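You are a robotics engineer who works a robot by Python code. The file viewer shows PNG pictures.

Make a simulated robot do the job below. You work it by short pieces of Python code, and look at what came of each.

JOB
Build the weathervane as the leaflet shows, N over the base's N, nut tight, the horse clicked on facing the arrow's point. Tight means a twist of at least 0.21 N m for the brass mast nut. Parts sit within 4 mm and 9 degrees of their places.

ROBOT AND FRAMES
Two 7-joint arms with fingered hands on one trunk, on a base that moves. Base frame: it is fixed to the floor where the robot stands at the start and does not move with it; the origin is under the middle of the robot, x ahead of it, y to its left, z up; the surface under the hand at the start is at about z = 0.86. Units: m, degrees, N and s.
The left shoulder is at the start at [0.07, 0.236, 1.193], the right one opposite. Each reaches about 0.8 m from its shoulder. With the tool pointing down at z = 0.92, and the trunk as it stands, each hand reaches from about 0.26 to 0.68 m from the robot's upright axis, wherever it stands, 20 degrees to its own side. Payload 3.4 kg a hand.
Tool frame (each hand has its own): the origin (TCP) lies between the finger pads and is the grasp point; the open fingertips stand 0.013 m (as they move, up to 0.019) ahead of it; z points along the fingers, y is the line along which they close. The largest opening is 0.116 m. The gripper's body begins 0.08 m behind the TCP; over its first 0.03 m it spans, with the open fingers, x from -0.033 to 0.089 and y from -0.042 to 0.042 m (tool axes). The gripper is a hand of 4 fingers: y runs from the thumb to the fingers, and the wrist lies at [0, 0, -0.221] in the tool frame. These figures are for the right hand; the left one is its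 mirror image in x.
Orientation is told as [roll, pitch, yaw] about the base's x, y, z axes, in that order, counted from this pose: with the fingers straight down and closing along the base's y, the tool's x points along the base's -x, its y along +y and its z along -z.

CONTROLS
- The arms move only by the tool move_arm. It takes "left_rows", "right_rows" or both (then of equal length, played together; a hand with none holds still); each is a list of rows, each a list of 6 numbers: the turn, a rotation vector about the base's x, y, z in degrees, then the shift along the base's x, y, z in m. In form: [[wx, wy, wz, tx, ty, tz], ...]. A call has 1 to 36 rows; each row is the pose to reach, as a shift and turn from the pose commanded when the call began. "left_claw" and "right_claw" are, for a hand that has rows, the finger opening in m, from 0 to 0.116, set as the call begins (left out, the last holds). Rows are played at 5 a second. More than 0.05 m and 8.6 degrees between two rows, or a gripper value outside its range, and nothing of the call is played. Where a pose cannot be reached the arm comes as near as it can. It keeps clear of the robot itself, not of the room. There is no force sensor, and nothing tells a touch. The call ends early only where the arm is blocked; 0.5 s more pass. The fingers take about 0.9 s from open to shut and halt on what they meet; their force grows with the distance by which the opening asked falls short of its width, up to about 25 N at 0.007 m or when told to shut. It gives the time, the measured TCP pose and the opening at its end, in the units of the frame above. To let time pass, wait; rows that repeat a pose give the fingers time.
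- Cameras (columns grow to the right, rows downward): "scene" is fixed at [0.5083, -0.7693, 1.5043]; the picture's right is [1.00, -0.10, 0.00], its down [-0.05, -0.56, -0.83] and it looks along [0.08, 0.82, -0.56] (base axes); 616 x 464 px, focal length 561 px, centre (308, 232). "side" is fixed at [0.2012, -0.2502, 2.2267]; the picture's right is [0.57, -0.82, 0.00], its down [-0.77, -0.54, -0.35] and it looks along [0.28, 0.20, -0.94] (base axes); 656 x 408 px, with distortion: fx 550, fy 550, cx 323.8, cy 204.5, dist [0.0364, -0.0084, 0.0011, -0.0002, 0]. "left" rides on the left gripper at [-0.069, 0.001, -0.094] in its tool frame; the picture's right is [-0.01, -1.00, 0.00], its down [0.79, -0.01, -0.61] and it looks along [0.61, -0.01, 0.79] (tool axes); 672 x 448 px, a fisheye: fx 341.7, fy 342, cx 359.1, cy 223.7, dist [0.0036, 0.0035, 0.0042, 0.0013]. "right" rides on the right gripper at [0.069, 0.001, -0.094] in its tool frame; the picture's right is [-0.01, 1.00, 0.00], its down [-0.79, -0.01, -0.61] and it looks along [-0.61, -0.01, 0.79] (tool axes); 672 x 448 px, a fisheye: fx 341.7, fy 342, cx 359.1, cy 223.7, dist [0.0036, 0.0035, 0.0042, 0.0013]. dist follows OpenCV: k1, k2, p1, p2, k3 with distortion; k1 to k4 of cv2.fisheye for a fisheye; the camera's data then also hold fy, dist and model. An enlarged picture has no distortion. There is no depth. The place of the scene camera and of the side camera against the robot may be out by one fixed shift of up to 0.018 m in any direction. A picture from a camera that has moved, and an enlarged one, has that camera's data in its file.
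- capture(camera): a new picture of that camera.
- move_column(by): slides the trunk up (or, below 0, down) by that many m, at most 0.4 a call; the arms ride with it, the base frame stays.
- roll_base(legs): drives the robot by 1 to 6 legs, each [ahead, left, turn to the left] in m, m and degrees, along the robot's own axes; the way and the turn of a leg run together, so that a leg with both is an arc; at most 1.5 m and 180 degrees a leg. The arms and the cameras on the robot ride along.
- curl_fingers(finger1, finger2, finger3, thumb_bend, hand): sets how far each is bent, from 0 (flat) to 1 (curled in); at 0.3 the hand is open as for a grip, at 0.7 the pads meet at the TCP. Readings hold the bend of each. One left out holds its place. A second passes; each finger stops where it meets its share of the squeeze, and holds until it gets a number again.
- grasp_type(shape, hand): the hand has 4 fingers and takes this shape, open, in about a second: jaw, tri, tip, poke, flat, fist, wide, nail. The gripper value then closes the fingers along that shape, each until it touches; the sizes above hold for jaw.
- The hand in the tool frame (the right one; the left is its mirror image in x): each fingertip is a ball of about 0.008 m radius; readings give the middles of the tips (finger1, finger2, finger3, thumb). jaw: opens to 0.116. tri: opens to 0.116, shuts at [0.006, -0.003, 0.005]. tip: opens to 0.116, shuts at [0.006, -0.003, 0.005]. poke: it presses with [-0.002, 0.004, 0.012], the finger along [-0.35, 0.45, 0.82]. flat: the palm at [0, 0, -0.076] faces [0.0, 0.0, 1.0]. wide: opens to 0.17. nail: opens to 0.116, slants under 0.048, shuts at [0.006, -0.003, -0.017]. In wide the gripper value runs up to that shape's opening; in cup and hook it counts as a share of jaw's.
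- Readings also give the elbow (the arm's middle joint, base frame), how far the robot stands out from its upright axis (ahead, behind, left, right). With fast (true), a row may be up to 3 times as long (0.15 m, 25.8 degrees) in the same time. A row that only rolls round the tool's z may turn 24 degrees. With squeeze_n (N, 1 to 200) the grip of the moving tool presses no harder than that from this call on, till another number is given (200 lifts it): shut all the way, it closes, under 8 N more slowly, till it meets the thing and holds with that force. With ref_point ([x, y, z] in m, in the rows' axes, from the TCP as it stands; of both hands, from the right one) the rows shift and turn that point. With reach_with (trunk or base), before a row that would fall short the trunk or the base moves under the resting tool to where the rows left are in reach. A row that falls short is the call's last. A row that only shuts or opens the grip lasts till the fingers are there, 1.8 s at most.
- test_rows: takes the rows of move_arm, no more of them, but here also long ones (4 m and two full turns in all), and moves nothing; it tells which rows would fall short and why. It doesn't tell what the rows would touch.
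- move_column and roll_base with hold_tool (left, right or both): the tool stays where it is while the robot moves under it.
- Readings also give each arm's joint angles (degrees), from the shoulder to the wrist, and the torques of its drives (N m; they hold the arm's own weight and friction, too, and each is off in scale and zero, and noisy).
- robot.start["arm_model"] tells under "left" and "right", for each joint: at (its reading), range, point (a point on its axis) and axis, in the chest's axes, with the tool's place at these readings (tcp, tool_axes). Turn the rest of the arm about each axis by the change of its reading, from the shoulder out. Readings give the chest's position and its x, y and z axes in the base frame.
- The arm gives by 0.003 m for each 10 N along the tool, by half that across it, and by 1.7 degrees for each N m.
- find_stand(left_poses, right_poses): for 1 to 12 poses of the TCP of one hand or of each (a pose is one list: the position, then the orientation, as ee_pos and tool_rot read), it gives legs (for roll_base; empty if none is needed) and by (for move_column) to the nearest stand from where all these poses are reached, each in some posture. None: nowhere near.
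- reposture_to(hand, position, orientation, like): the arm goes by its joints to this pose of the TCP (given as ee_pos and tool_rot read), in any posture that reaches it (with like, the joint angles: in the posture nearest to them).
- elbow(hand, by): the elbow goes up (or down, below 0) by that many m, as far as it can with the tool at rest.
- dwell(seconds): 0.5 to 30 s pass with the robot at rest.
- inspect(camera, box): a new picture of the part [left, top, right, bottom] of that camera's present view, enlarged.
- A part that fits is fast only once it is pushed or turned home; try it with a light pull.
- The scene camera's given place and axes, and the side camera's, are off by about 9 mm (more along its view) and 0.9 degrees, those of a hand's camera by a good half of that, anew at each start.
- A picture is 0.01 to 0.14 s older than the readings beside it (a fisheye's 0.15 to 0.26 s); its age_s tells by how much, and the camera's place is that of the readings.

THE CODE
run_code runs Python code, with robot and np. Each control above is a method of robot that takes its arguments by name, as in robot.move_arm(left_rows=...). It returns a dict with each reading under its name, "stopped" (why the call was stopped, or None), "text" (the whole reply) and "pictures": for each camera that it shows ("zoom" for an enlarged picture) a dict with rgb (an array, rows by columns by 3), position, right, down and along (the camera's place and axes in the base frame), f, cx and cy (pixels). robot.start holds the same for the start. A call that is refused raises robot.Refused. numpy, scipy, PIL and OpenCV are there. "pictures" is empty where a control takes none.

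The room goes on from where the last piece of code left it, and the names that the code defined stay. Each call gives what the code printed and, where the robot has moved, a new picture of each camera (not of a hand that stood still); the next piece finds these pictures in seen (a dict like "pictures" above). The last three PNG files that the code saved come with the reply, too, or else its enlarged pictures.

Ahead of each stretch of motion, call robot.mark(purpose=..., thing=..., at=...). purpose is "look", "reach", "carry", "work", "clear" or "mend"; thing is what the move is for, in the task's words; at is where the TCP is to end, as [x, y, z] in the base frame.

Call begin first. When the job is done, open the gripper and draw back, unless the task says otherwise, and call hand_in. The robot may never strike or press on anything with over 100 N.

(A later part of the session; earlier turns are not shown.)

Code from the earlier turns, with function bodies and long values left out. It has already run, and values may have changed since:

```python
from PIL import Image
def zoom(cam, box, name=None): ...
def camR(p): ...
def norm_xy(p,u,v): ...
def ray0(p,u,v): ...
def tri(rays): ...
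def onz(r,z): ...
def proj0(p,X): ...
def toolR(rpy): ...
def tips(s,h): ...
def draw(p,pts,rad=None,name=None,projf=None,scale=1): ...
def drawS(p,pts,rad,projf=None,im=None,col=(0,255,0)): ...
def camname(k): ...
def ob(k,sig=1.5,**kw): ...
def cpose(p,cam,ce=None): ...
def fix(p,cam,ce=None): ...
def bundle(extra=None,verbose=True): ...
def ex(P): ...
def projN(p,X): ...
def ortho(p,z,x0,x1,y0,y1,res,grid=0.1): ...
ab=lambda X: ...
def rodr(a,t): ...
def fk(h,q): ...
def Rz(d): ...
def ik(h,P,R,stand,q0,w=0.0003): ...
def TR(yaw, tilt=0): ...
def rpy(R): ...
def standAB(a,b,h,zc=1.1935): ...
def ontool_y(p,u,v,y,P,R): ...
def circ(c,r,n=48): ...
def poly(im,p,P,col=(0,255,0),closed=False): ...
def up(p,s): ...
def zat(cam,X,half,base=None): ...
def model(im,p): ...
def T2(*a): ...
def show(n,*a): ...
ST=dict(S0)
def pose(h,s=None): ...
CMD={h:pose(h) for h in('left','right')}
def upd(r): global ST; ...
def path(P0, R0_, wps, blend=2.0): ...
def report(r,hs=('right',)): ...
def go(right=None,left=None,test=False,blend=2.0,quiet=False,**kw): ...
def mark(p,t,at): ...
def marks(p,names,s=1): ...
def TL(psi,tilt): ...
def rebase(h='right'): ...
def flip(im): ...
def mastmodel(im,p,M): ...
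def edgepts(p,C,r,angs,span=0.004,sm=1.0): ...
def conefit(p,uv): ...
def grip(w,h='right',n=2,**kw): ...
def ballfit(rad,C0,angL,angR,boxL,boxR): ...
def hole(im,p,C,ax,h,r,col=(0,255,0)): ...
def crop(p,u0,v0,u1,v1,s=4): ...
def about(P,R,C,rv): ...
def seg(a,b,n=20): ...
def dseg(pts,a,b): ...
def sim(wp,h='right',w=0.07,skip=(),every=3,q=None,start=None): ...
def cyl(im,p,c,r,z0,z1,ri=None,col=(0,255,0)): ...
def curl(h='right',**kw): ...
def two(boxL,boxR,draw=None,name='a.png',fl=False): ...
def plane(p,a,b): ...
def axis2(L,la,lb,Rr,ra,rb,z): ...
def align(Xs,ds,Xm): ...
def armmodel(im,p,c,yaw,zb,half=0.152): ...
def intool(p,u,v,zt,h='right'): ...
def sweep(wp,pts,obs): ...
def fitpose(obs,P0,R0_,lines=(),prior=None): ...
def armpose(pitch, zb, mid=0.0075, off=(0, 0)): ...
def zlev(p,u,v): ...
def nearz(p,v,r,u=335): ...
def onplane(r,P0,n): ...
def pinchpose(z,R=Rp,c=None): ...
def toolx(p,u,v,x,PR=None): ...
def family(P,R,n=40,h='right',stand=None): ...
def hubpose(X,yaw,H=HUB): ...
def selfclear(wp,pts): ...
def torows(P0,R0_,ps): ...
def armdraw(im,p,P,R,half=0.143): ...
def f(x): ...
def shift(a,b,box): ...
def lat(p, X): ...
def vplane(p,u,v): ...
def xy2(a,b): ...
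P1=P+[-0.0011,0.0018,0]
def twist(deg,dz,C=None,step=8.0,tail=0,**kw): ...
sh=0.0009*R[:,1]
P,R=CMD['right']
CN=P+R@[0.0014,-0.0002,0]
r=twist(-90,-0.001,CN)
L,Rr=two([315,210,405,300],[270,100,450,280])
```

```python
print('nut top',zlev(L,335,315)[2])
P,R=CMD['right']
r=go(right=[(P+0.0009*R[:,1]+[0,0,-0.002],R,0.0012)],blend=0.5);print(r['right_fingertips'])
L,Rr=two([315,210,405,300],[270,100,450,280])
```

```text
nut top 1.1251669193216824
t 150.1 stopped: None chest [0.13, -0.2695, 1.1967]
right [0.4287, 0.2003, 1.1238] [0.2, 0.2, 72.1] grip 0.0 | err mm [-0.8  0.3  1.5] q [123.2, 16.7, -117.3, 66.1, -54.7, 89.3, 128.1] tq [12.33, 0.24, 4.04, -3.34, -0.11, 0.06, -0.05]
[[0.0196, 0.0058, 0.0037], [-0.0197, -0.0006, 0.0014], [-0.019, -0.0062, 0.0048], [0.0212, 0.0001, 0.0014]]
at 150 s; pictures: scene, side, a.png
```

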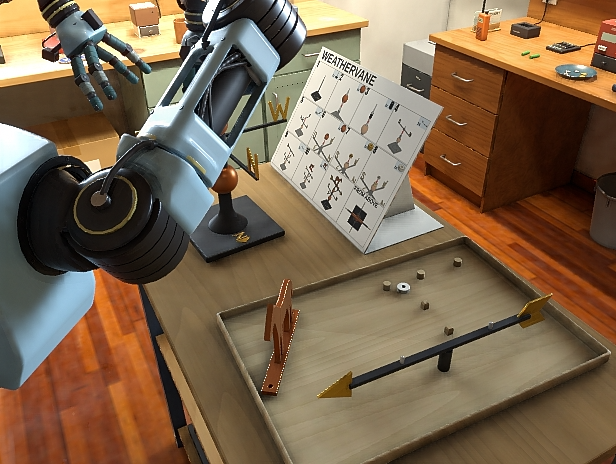

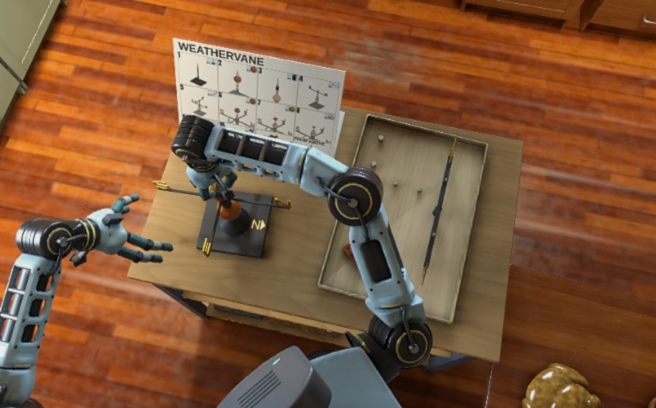

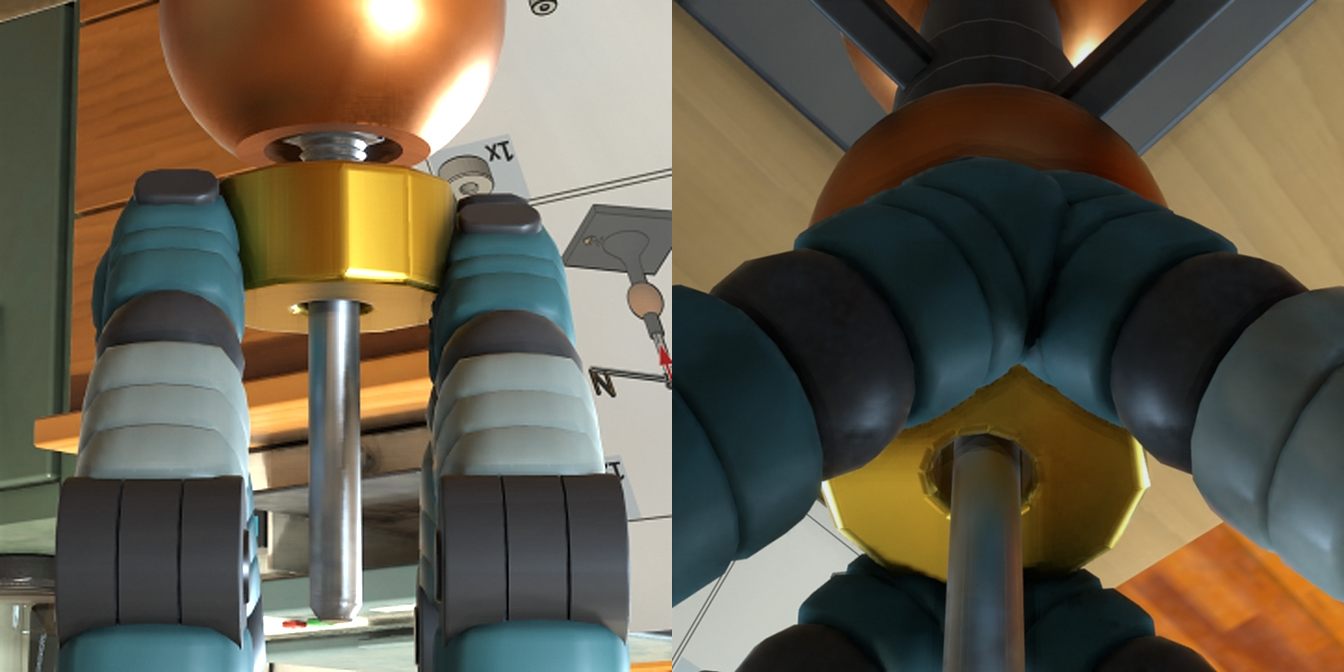

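```python
def nutpic():
    p=fix(zoom('left',[315,210,405,300]),'left');return p
P,R=CMD['right']
r=twist(-36,0,P+R@[0.0005,0,0],step=12 if False else 8)
grip(0.022)
a=nutpic()
# centre the tool axis on the mast, level it, and go 1.5 mm lower on the way back
P,R=CMD['right'];Pm_,Rm_=pose('right');print(Pm_,rpy(R))
b=fix(zoom('right',[290,150,430,330]),'right')
Image.fromarray(np.hstack([a['rgb'],b['rgb']])).save('a.png')
```

```text
t 151.6 stopped: None chest [0.1306, -0.2694, 1.1966]
right [0.4288, 0.2001, 1.1228] [-0.3, 0.1, 36.0] grip 0.0 | err mm [-0.9  0.2  0.5] q [125.4, 15.4, -121.5, 65.9, -51.0, 87.7, 162.7] tq [12.31, -0.34, 3.85, -2.36, 0.52, 0.33, 0.05]
grip 0.0226 None [[0.0197, 0.0189, 0.0039], [-0.0188, 0.0205, 0.0049], [-0.0186, -0.0189, 0.005], [0.0183, -0.0188, 0.0051]] [0.62, 0.62, 0.62, 0.62]
[0.429  0.1998 1.1231] [ 0.  0. 36.]
at 153 s; pictures: scene, right, side, a.png
```

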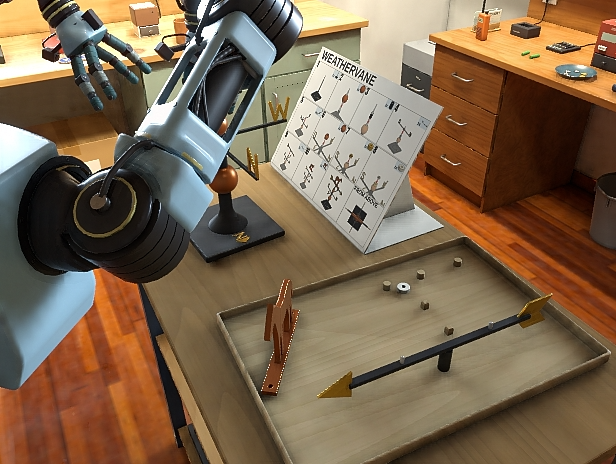

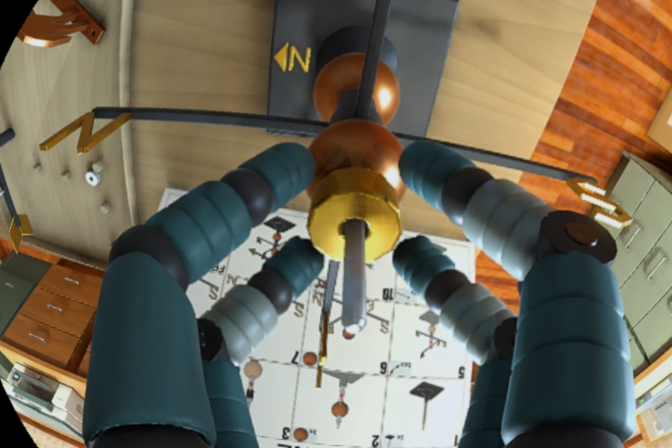

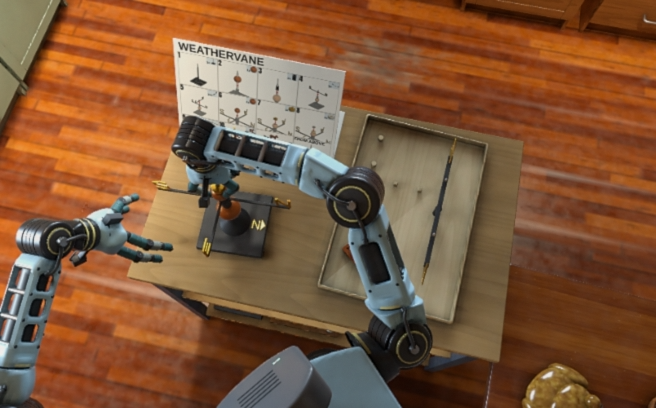

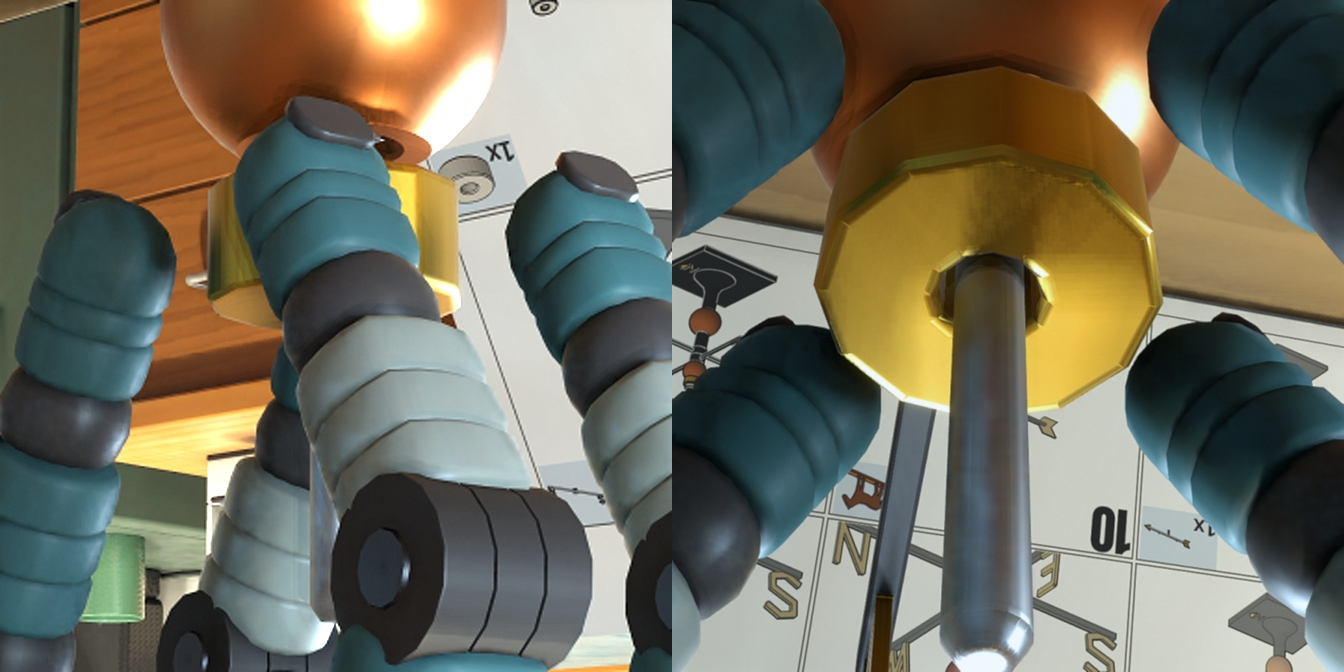

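```python
print('nut in tool',intool(b,318,295,ST['right_ee_pos'][2]-1.1243),'tip',intool(b,315,668,ST['right_ee_pos'][2]-1.1605))
def roll(deg,shift=(0,0,0),step=23.0,dz=0.0,lead=True,**kw):
    P,R=CMD['right'];sg=np.sign(deg);rows=[];a=0.0;sh=np.array(shift,float)
    prof=[7.5,16.0];rem=abs(deg)-2*sum(prof)
    if rem>0: n=int(np.ceil(rem/step));inc=prof+[rem/n]*n+prof[::-1]
    else: n=int(np.ceil(abs(deg)/8));inc=[abs(deg)/n]*n
    for x in inc:
        a+=sg*x;rows.append([0.,0.,float(a)]+[float(t) for t in sh+[0,0,dz*a/deg]])
    r=upd(robot.move_arm(right_rows=rows,**kw))
    if r['stopped']: print('STOPPED',r['text']);rebase()
    else: CMD['right']=(P+sh+[0,0,dz],Rz(deg)@R)
    report(r);return r
r=roll(325,(0.0002,-0.001,-0.0003))
a=nutpic();b=fix(zoom('right',[290,150,430,330]),'right')
Image.fromarray(np.hstack([a['rgb'],b['rgb']])).save('a.png');print(r['text'].split('\n')[-8:])
```

```text
nut in tool [ 0.0005  0.0001 -0.0012] tip [-0.0004  0.0002 -0.0374]
t 156.9 stopped: None chest [0.1315, -0.2703, 1.197]
right [0.4287, 0.1984, 1.1239] [0.0, 0.0, 0.8] grip 0.0223 | err mm [-1.2 -0.5  1.9] q [107.7, 21.0, -90.5, 67.3, -76.9, 101.6, -154.6] tq [13.61, -0.22, 5.2, -1.48, 0.03, 0.02, -0.04]
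['right_joint torques: [13.61, -0.22, 5.2, -1.48, 0.03, 0.02, -0.04]', 'right_elbow: [0.5356, -0.0844, 1.2784]', "right joints allow a turn about the tool's z of: [340.0, -10.0]", 'trunk travel left (down, up): [-0.703, 0.237]', 'robot x, y, heading: [0.1288, -0.2727, 68.7]', 'stands out: [0.613, 0.263, 0.447, 0.372]', 'chest position: [0.1315, -0.2703, 1.197]', 'chest axes: [[0.3647, 0.9311, -0.0034], [-0.9311, 0.3647, -0.0003], [0.001, 0.0033, 1.0]]']
at 157 s; pictures: scene, right, side, a.png
```

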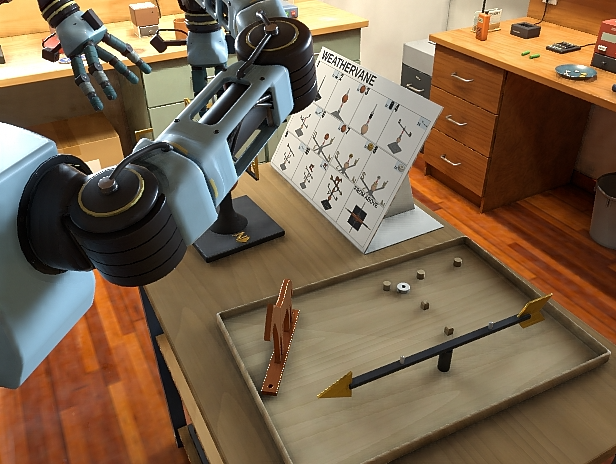

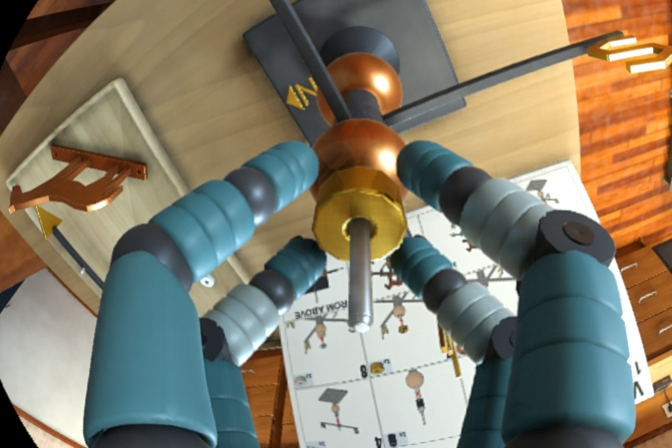

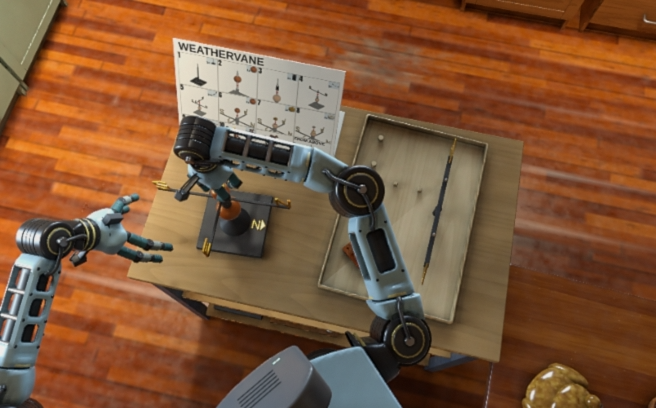

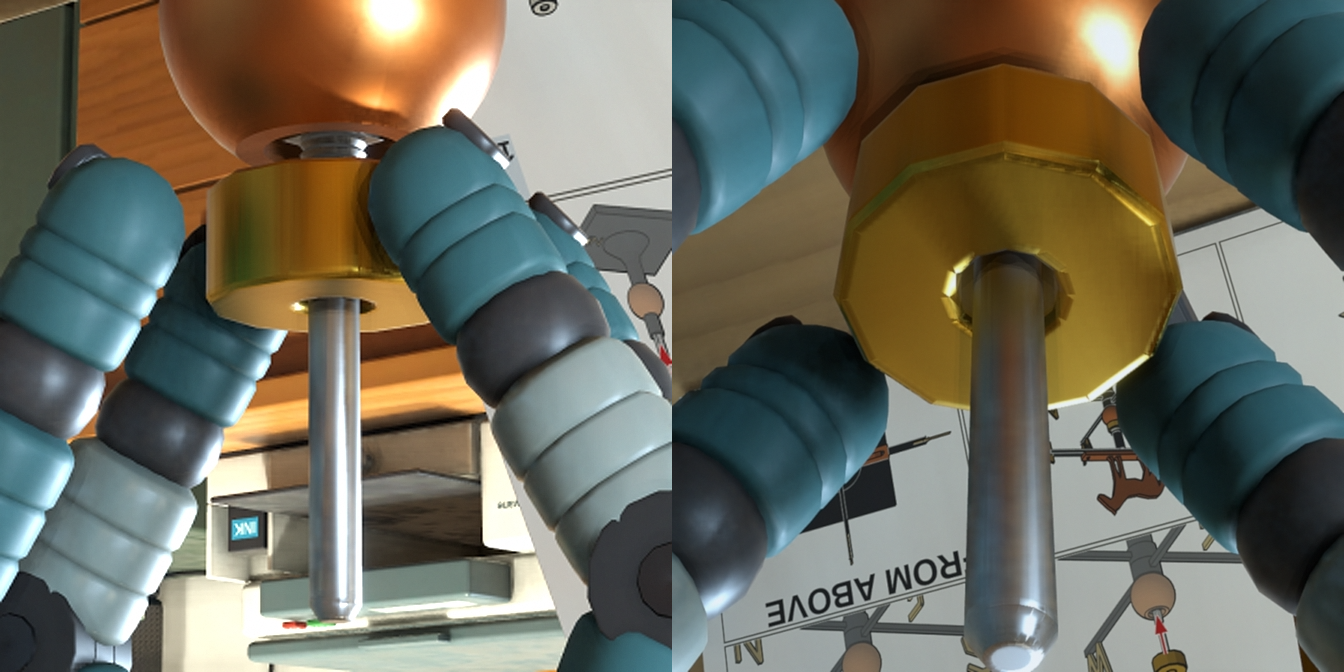

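```python
print('nut top',zlev(a,335,305)[2])
grip(0.0,squeeze_n=20)
r=roll(-325,(0,0.0005,-0.0008),step=18,dz=-0.0012);print(r['right_fingertips'])
a=nutpic();b=fix(zoom('right',[290,150,430,330]),'right')
Image.fromarray(np.hstack([a['rgb'],b['rgb']])).save('a.png')
```

```text
nut top 1.1235830555910797
grip 0.0014 None [[0.0191, 0.0051, 0.0031], [-0.0191, 0.0023, 0.0008], [-0.019, -0.0054, 0.0036], [0.0204, -0.0008, 0.0001]] [0.72, 0.74, 0.72, 0.77]
t 163.0 stopped: None chest [0.1301, -0.2681, 1.1965]
right [0.4307, 0.1981, 1.1194] [-0.3, 0.0, 35.7] grip 0.0 | err mm [ 0.8 -1.3 -0.6] q [125.5, 15.8, -121.6, 67.1, -51.3, 87.2, 163.4] tq [13.8, 0.62, 4.39, -2.76, 0.49, 0.81, 0.06]
[[0.0184, 0.0059, 0.0038], [-0.0193, -0.0005, 0.0006], [-0.0184, -0.0061, 0.0036], [0.0213, 0.0011, 0.0006]]
at 163 s; pictures: scene, right, side, a.png
```

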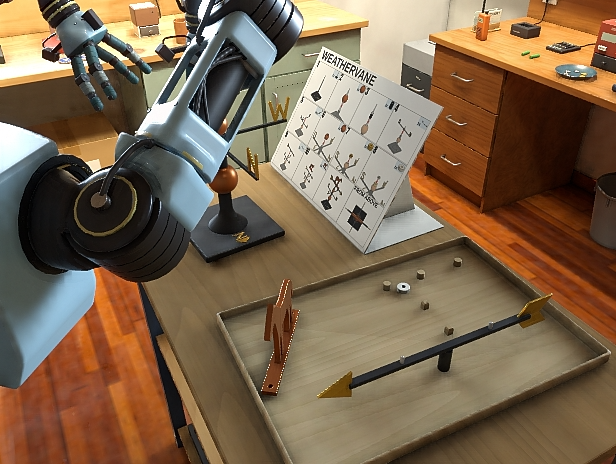

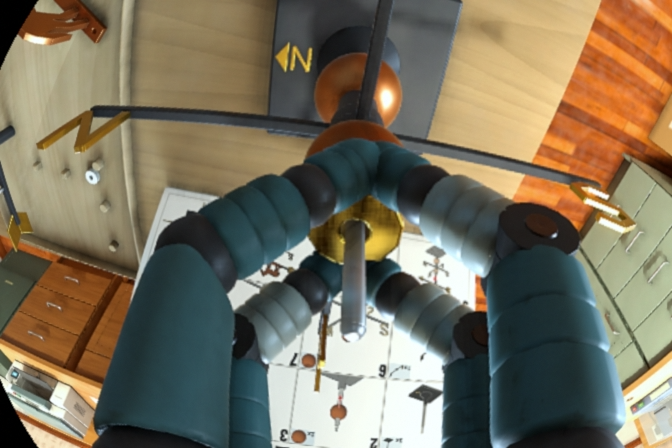

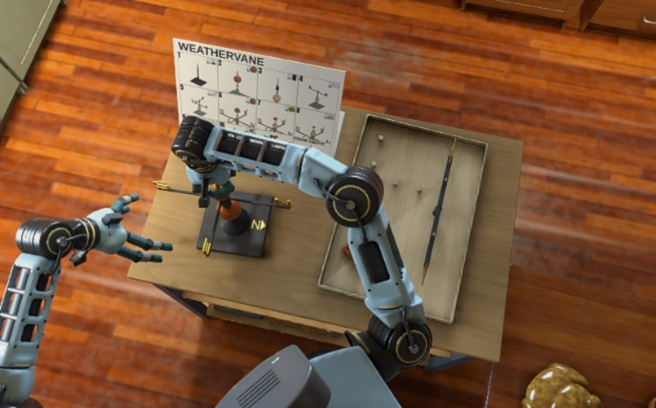

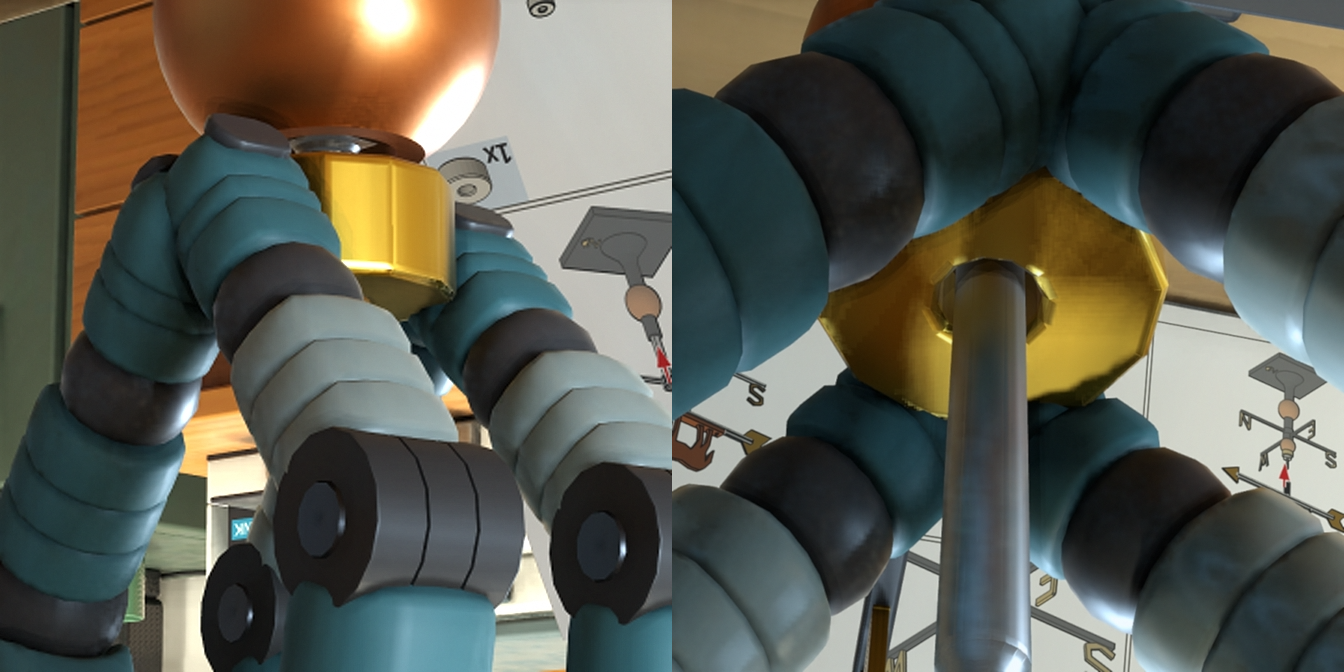

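```python
def roll2(deg,centre,z0,z1,off=(0.0011,-0.0005),step=23.0,**kw):
    # turn about a point 'off' (tool axes) kept on centre(yaw); z from z0 to z1 (commanded TCP heights)
    P,R=CMD['right'];sg=np.sign(deg);rows=[];a=0.0
    prof=[7.5,16.0];rem=abs(deg)-2*sum(prof)
    if rem>20: n=int(np.ceil(rem/step));inc=prof+[rem/n]*n+prof[::-1]
    else: n=int(np.ceil(abs(deg)/8));inc=[abs(deg)/n]*n
    for x in inc:
        a+=sg*x;Rn=Rz(a)@R;Pn=np.r_[centre(YAW[0]+a),z0+(z1-z0)*a/deg]-Rn@[off[0],off[1],0];rows.append([0.,0.,float(a)]+[float(t) for t in Pn-P])
    r=upd(robot.move_arm(right_rows=rows,**kw))
    if r['stopped']: print('STOPPED',r['text']);rebase()
    else: CMD['right']=(Pn,Rn);YAW[0]+=deg
    report(r);return r
YAW=[36.0]
# commanded point at which the open hand is centred on the nut: (0.4297,0.1999) at yaw 36, about (0.4299,0.1998) at yaw 361
centre=lambda y:np.array([0.4298,0.1998])
grip(0.022)
a=nutpic();b=fix(zoom('right',[290,150,430,330]),'right');print(CMD['right'][0])
z=CMD['right'][0][2]
r=roll2(325,centre,z,z+0.0002)
a2=nutpic();b2=fix(zoom('right',[290,150,430,330]),'right')
Image.fromarray(np.vstack([np.hstack([a['rgb'],b['rgb']]),np.hstack([a2['rgb'],b2['rgb']])])).save('a.png')
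c=robot.capture(camera='right');print([k for k in c])
```

```text
grip 0.0212 None [[0.0193, 0.0184, 0.0054], [-0.0188, 0.0199, 0.0047], [-0.0187, -0.0196, 0.0047], [0.0186, -0.0189, 0.0048]] [0.62, 0.62, 0.62, 0.63]
[0.4299 0.1994 1.12  ]
t 168.3 stopped: None chest [0.1297, -0.2685, 1.1997]
right [0.4311, 0.1996, 1.1211] [0.0, -0.2, 0.9] grip 0.0211 | err mm [ 0.2 -0.7  0.9] q [107.5, 20.8, -90.9, 67.0, -77.2, 101.2, -155.0] tq [13.9, -0.11, 5.28, -1.45, 0.02, 0.08, -0.04]
['stopped', 'text', 'taken', 'pictures']
at 168 s; pictures: scene, right, side, a.png
```

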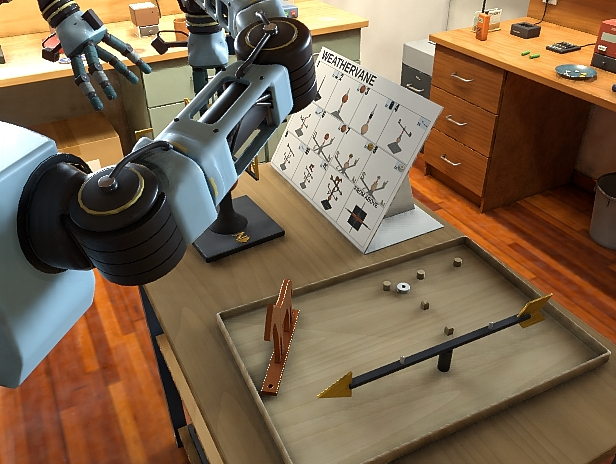

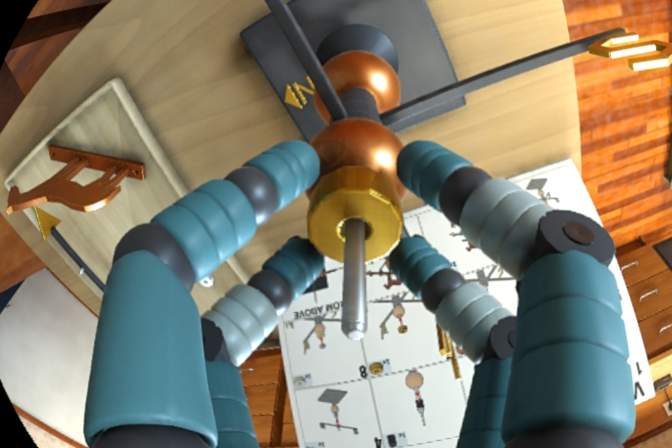

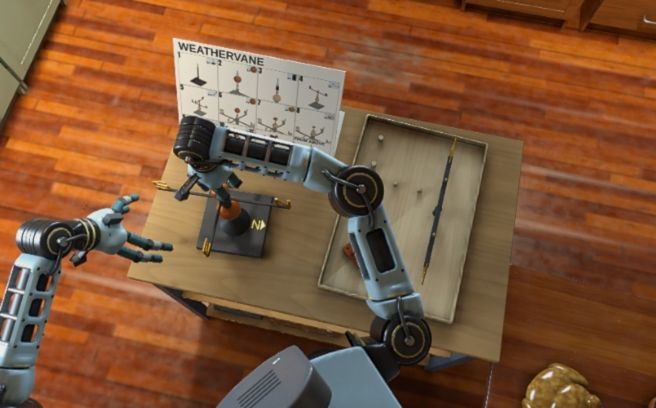

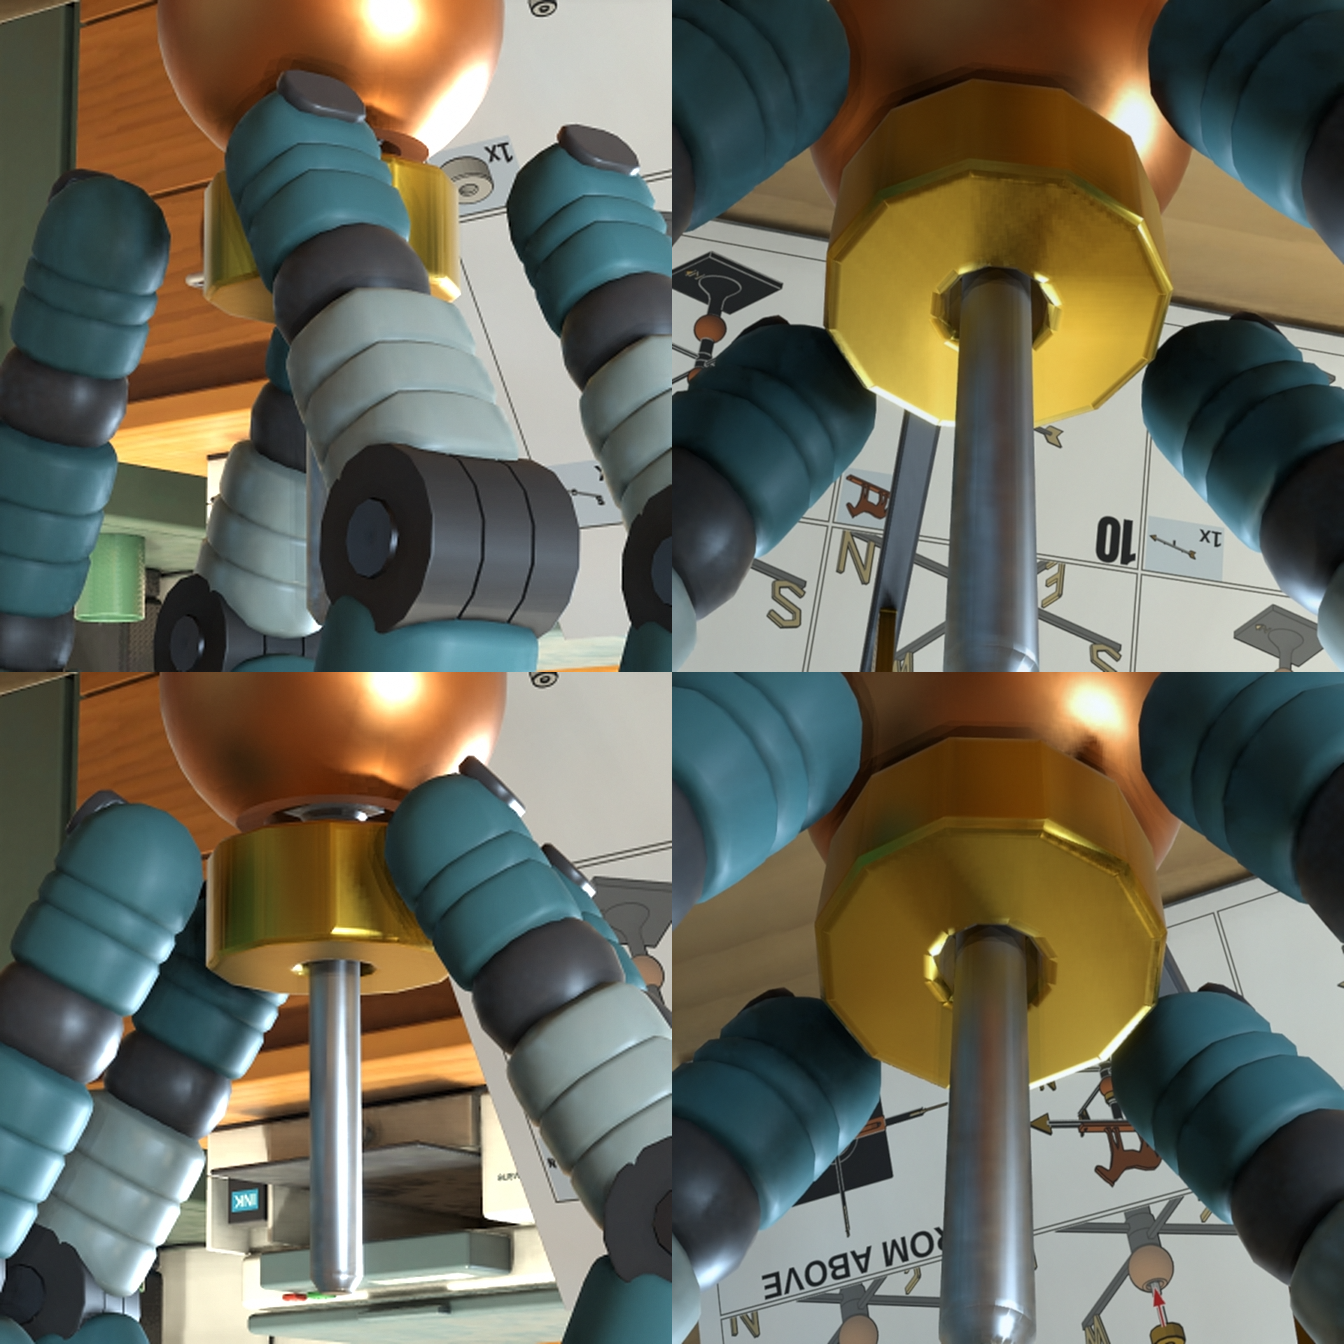

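```python
print('nut top',zlev(a2,335,295.5)[2],'nut bottom',nearz(a2,149.5,0.0135),'ball top',nearz(a2,122,0.0115))
def stroke():
    z=CMD['right'][0][2]
    grip(0.0,squeeze_n=20)
    roll2(-325,centre,z,z-0.0012,step=20)
    a=nutpic()
    grip(0.022)
    z=CMD['right'][0][2]
    roll2(325,centre,z,z)
    a2=nutpic();Image.fromarray(np.hstack([a['rgb'],a2['rgb']])).save('a.png');return a2
a2=stroke()
```

```text
nut top 1.1237003582983964 nut bottom 1.110134150182694 ball top 1.1062855736655315
grip 0.004 None [[0.0185, 0.0034, 0.0033], [-0.0188, 0.003, 0.0018], [-0.0191, -0.0075, 0.0038], [0.0205, -0.0035, -0.0007]] [0.72, 0.72, 0.7, 0.8]
t 174.2 stopped: None chest [0.1295, -0.2688, 1.1965]
right [0.4291, 0.2017, 1.1185] [0.0, 0.1, 36.0] grip 0.0004 | err mm [-1.3  0.8 -0.5] q [125.0, 15.8, -121.3, 66.5, -51.4, 87.1, 162.9] tq [14.48, 1.23, 4.11, -4.89, -0.47, -0.24, 0.06]
grip 0.0219 None [[0.019, 0.0187, 0.0047], [-0.0186, 0.0198, 0.0055], [-0.0187, -0.0195, 0.0055], [0.0186, -0.0189, 0.0046]] [0.62, 0.62, 0.62, 0.63]
t 179.7 stopped: None chest [0.1298, -0.2689, 1.1962]
right [0.4309, 0.1996, 1.1194] [0.1, -0.2, 0.9] grip 0.021 | err mm [ 0.  -0.7  0.4] q [107.6, 20.9, -90.9, 67.0, -77.2, 101.2, -155.0] tq [14.32, -0.01, 5.37, -1.28, 0.06, 0.09, -0.03]
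at 180 s; pictures: scene, side, a.png
```

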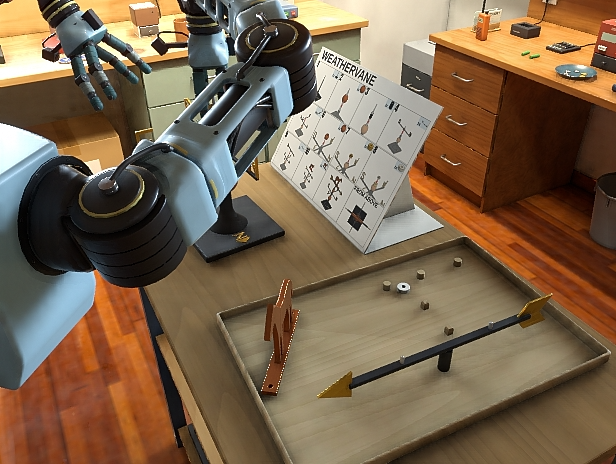

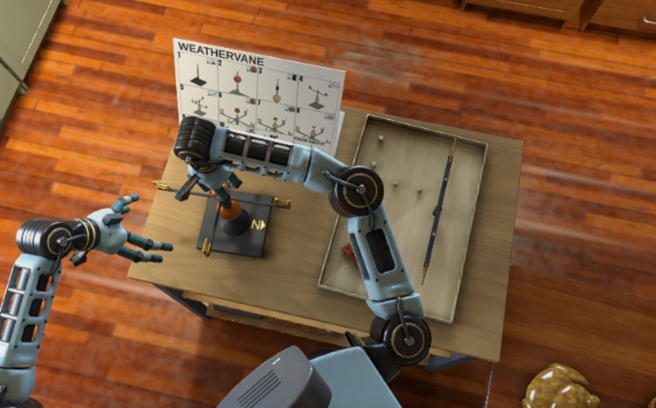

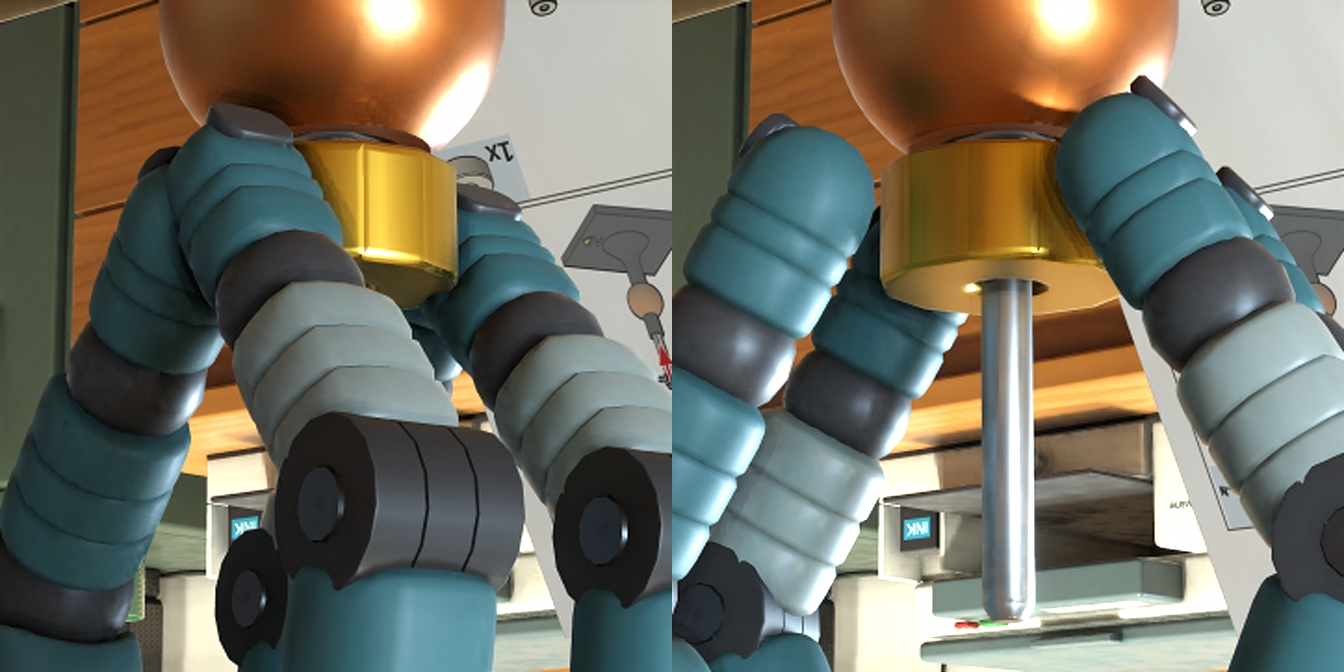

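```python
OFF=(0.0007,-0.0003)
def stroke(dz=-0.001):
    z=CMD['right'][0][2]
    grip(0.0,squeeze_n=20)
    roll2(-325,centre,z,z+dz,off=OFF,step=20)
    a=nutpic()
    grip(0.022)
    z=CMD['right'][0][2]
    roll2(325,centre,z,z,off=OFF)
    a2=nutpic();b=fix(zoom('left',[340,215,380,250]),'left');Image.fromarray(np.hstack([a2['rgb'],b['rgb']])).save('a.png');return a2,b
a2,b=stroke()
```

```text
grip 0.0037 None [[0.019, 0.0039, 0.0031], [-0.0192, 0.0042, 0.0021], [-0.0187, -0.007, 0.004], [0.0199, -0.0032, 0.0019]] [0.72, 0.72, 0.71, 0.79]
t 185.8 stopped: None chest [0.1295, -0.2685, 1.1956]
right [0.4302, 0.1998, 1.1186] [0.0, -0.1, 35.9] grip 0.0001 | err mm [ 0.  -0.7  0.6] q [124.4, 16.2, -120.2, 66.7, -52.6, 87.3, 163.6] tq [14.01, 1.23, 4.28, -4.69, -0.53, -0.03, -0.02]
grip 0.0226 None [[0.019, 0.0204, 0.0052], [-0.0192, 0.0188, 0.0049], [-0.0188, -0.0191, 0.0058], [0.0189, -0.0197, 0.005]] [0.62, 0.62, 0.62, 0.62]
t 191.0 stopped: None chest [0.1313, -0.2693, 1.1959]
right [0.4304, 0.199, 1.118] [0.1, -0.1, 0.8] grip 0.022 | err mm [-0.1 -1.1  0. ] q [107.5, 21.1, -90.8, 67.4, -77.1, 101.0, -154.8] tq [13.61, -0.16, 5.26, -1.46, 0.03, 0.03, -0.04]
at 191 s; pictures: scene, side, a.png
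```

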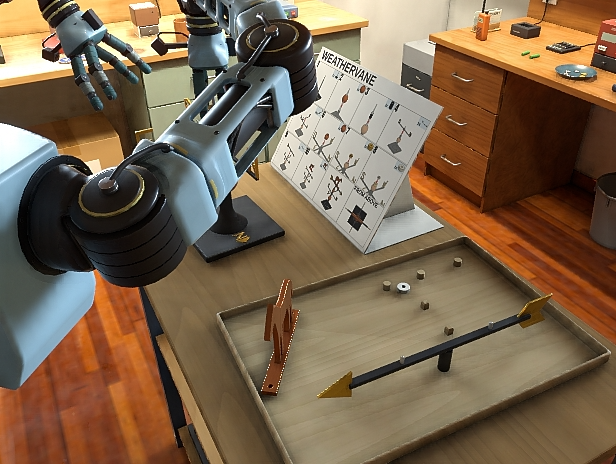

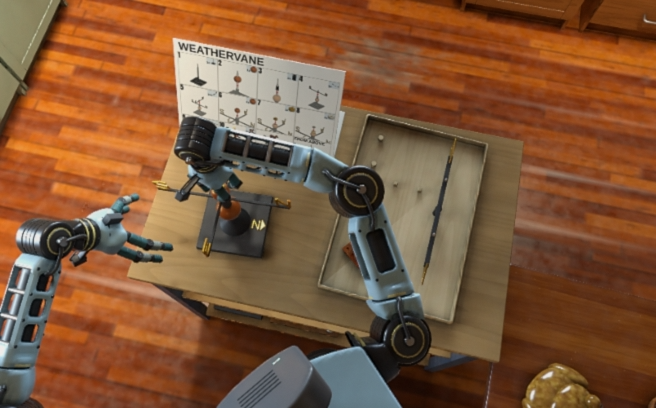

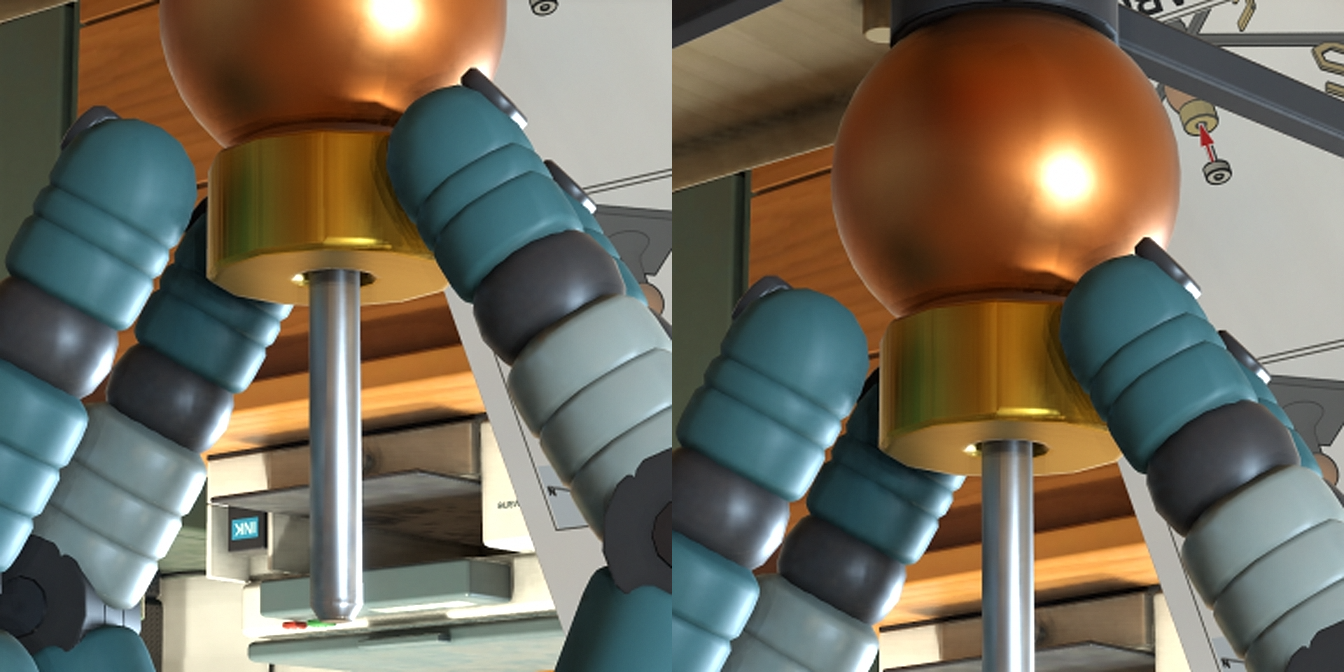

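```python
import inspect as _i
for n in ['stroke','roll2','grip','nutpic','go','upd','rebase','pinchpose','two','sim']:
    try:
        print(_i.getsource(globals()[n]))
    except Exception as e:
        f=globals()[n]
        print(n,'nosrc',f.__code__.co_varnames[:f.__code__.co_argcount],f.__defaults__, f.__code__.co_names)
print(centre,OFF,YAW,CMD['right'][0])
print({k:v for k,v in ST.items() if k not in ('pictures','text')})
nutpic()
```

```text
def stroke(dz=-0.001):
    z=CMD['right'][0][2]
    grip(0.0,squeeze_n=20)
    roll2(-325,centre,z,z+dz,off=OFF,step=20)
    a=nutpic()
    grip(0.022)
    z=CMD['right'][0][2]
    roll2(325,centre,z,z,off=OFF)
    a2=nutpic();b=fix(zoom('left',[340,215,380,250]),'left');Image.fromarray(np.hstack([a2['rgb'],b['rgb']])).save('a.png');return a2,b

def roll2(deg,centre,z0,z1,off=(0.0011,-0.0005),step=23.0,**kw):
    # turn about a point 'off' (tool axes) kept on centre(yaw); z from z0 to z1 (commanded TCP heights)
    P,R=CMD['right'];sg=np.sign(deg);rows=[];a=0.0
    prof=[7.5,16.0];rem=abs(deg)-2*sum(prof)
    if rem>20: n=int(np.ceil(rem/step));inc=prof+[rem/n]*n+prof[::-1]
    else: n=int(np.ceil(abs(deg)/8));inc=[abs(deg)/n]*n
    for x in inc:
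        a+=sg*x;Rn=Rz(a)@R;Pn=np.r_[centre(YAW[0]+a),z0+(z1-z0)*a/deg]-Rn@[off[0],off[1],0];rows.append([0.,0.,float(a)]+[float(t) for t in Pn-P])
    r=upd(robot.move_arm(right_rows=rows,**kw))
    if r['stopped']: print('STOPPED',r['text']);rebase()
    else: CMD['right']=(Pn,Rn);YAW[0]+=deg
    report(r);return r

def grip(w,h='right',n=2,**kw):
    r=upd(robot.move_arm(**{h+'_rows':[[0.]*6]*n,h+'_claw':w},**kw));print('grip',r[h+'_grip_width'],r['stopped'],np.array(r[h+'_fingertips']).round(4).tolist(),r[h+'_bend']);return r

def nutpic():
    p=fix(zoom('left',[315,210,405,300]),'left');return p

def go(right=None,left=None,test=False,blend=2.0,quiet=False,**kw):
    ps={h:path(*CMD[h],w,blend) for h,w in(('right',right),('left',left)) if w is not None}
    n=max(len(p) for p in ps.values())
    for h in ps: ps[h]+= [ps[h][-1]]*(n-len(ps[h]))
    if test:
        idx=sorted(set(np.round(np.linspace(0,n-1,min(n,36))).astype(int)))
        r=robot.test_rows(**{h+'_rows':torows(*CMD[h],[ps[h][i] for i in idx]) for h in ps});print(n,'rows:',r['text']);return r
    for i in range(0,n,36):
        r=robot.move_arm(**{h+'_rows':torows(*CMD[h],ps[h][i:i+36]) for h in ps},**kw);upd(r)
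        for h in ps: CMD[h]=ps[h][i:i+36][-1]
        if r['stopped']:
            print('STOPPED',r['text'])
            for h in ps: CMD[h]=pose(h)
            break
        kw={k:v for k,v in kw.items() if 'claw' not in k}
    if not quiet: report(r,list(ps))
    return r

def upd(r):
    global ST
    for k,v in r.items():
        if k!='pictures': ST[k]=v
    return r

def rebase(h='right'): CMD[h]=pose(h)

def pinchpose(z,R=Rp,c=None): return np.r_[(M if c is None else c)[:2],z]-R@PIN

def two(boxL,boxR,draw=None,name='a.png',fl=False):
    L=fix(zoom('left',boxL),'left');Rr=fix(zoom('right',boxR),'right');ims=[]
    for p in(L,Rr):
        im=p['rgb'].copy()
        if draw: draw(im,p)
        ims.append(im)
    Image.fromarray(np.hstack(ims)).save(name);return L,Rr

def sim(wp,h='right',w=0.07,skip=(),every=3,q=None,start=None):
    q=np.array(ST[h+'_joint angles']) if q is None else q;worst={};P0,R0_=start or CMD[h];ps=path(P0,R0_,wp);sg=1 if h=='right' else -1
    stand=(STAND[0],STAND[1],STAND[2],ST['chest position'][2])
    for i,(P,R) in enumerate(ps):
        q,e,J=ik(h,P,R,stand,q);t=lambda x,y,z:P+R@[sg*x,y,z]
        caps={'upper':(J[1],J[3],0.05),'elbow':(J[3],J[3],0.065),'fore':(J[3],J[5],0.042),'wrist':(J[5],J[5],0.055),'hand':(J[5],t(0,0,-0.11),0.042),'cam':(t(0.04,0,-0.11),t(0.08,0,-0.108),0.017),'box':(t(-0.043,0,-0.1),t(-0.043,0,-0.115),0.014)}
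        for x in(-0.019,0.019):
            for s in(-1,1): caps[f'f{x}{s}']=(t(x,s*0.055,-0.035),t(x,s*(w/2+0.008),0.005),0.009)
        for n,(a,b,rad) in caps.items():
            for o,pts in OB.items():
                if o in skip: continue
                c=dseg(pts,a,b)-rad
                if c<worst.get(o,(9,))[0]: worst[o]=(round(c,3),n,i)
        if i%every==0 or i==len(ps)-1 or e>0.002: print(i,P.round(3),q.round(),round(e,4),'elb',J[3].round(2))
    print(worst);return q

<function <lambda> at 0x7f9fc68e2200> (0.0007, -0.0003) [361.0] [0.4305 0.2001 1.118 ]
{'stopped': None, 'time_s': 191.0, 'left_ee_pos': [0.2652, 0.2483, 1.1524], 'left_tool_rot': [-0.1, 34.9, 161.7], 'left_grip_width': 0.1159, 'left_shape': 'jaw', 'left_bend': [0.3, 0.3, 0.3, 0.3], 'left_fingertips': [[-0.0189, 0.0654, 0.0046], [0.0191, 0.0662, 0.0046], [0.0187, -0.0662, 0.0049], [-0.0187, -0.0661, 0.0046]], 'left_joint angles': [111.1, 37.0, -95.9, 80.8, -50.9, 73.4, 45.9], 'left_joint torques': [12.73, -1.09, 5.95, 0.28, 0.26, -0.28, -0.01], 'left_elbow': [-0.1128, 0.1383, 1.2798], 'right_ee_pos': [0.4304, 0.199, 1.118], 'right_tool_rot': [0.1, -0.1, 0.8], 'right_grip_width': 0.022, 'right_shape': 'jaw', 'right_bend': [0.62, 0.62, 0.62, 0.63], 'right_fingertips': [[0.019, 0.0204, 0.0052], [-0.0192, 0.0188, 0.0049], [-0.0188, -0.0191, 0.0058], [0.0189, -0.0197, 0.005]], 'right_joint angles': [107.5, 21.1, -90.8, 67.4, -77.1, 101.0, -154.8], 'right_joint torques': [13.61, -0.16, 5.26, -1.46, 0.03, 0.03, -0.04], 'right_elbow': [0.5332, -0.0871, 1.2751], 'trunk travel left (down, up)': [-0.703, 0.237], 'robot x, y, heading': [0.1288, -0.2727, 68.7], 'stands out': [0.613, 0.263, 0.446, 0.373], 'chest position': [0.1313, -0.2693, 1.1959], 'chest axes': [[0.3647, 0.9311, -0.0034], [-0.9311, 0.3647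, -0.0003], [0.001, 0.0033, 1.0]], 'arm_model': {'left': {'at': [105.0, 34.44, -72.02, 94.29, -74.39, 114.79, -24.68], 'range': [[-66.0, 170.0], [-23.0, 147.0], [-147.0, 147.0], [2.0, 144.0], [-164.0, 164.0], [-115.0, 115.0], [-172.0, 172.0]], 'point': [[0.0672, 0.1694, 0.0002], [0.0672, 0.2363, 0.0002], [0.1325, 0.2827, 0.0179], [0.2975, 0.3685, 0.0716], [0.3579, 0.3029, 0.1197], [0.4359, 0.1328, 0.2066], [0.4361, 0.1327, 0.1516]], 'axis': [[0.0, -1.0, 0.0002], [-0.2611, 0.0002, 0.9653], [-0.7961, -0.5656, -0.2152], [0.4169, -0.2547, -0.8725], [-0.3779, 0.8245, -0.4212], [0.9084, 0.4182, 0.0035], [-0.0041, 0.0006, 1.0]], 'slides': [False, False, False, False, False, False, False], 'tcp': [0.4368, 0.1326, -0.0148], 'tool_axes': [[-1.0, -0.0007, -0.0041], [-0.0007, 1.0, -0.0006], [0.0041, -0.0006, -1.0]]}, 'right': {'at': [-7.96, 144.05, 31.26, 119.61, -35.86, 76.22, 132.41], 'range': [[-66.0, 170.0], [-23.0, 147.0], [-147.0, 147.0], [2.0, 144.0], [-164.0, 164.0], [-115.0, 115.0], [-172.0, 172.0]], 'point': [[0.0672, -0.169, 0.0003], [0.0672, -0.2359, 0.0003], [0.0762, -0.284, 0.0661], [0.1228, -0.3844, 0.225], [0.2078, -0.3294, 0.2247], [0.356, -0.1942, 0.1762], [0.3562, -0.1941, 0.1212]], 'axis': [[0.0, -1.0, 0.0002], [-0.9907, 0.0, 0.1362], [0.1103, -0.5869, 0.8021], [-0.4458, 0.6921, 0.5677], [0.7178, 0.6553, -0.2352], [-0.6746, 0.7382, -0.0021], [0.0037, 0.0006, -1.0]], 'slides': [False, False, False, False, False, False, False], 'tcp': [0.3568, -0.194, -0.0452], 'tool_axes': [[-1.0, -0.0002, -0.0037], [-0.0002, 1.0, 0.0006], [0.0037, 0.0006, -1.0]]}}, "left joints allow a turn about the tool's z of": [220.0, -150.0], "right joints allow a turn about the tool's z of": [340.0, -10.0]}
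at 191 s; pictures: 337_zoom.png
```

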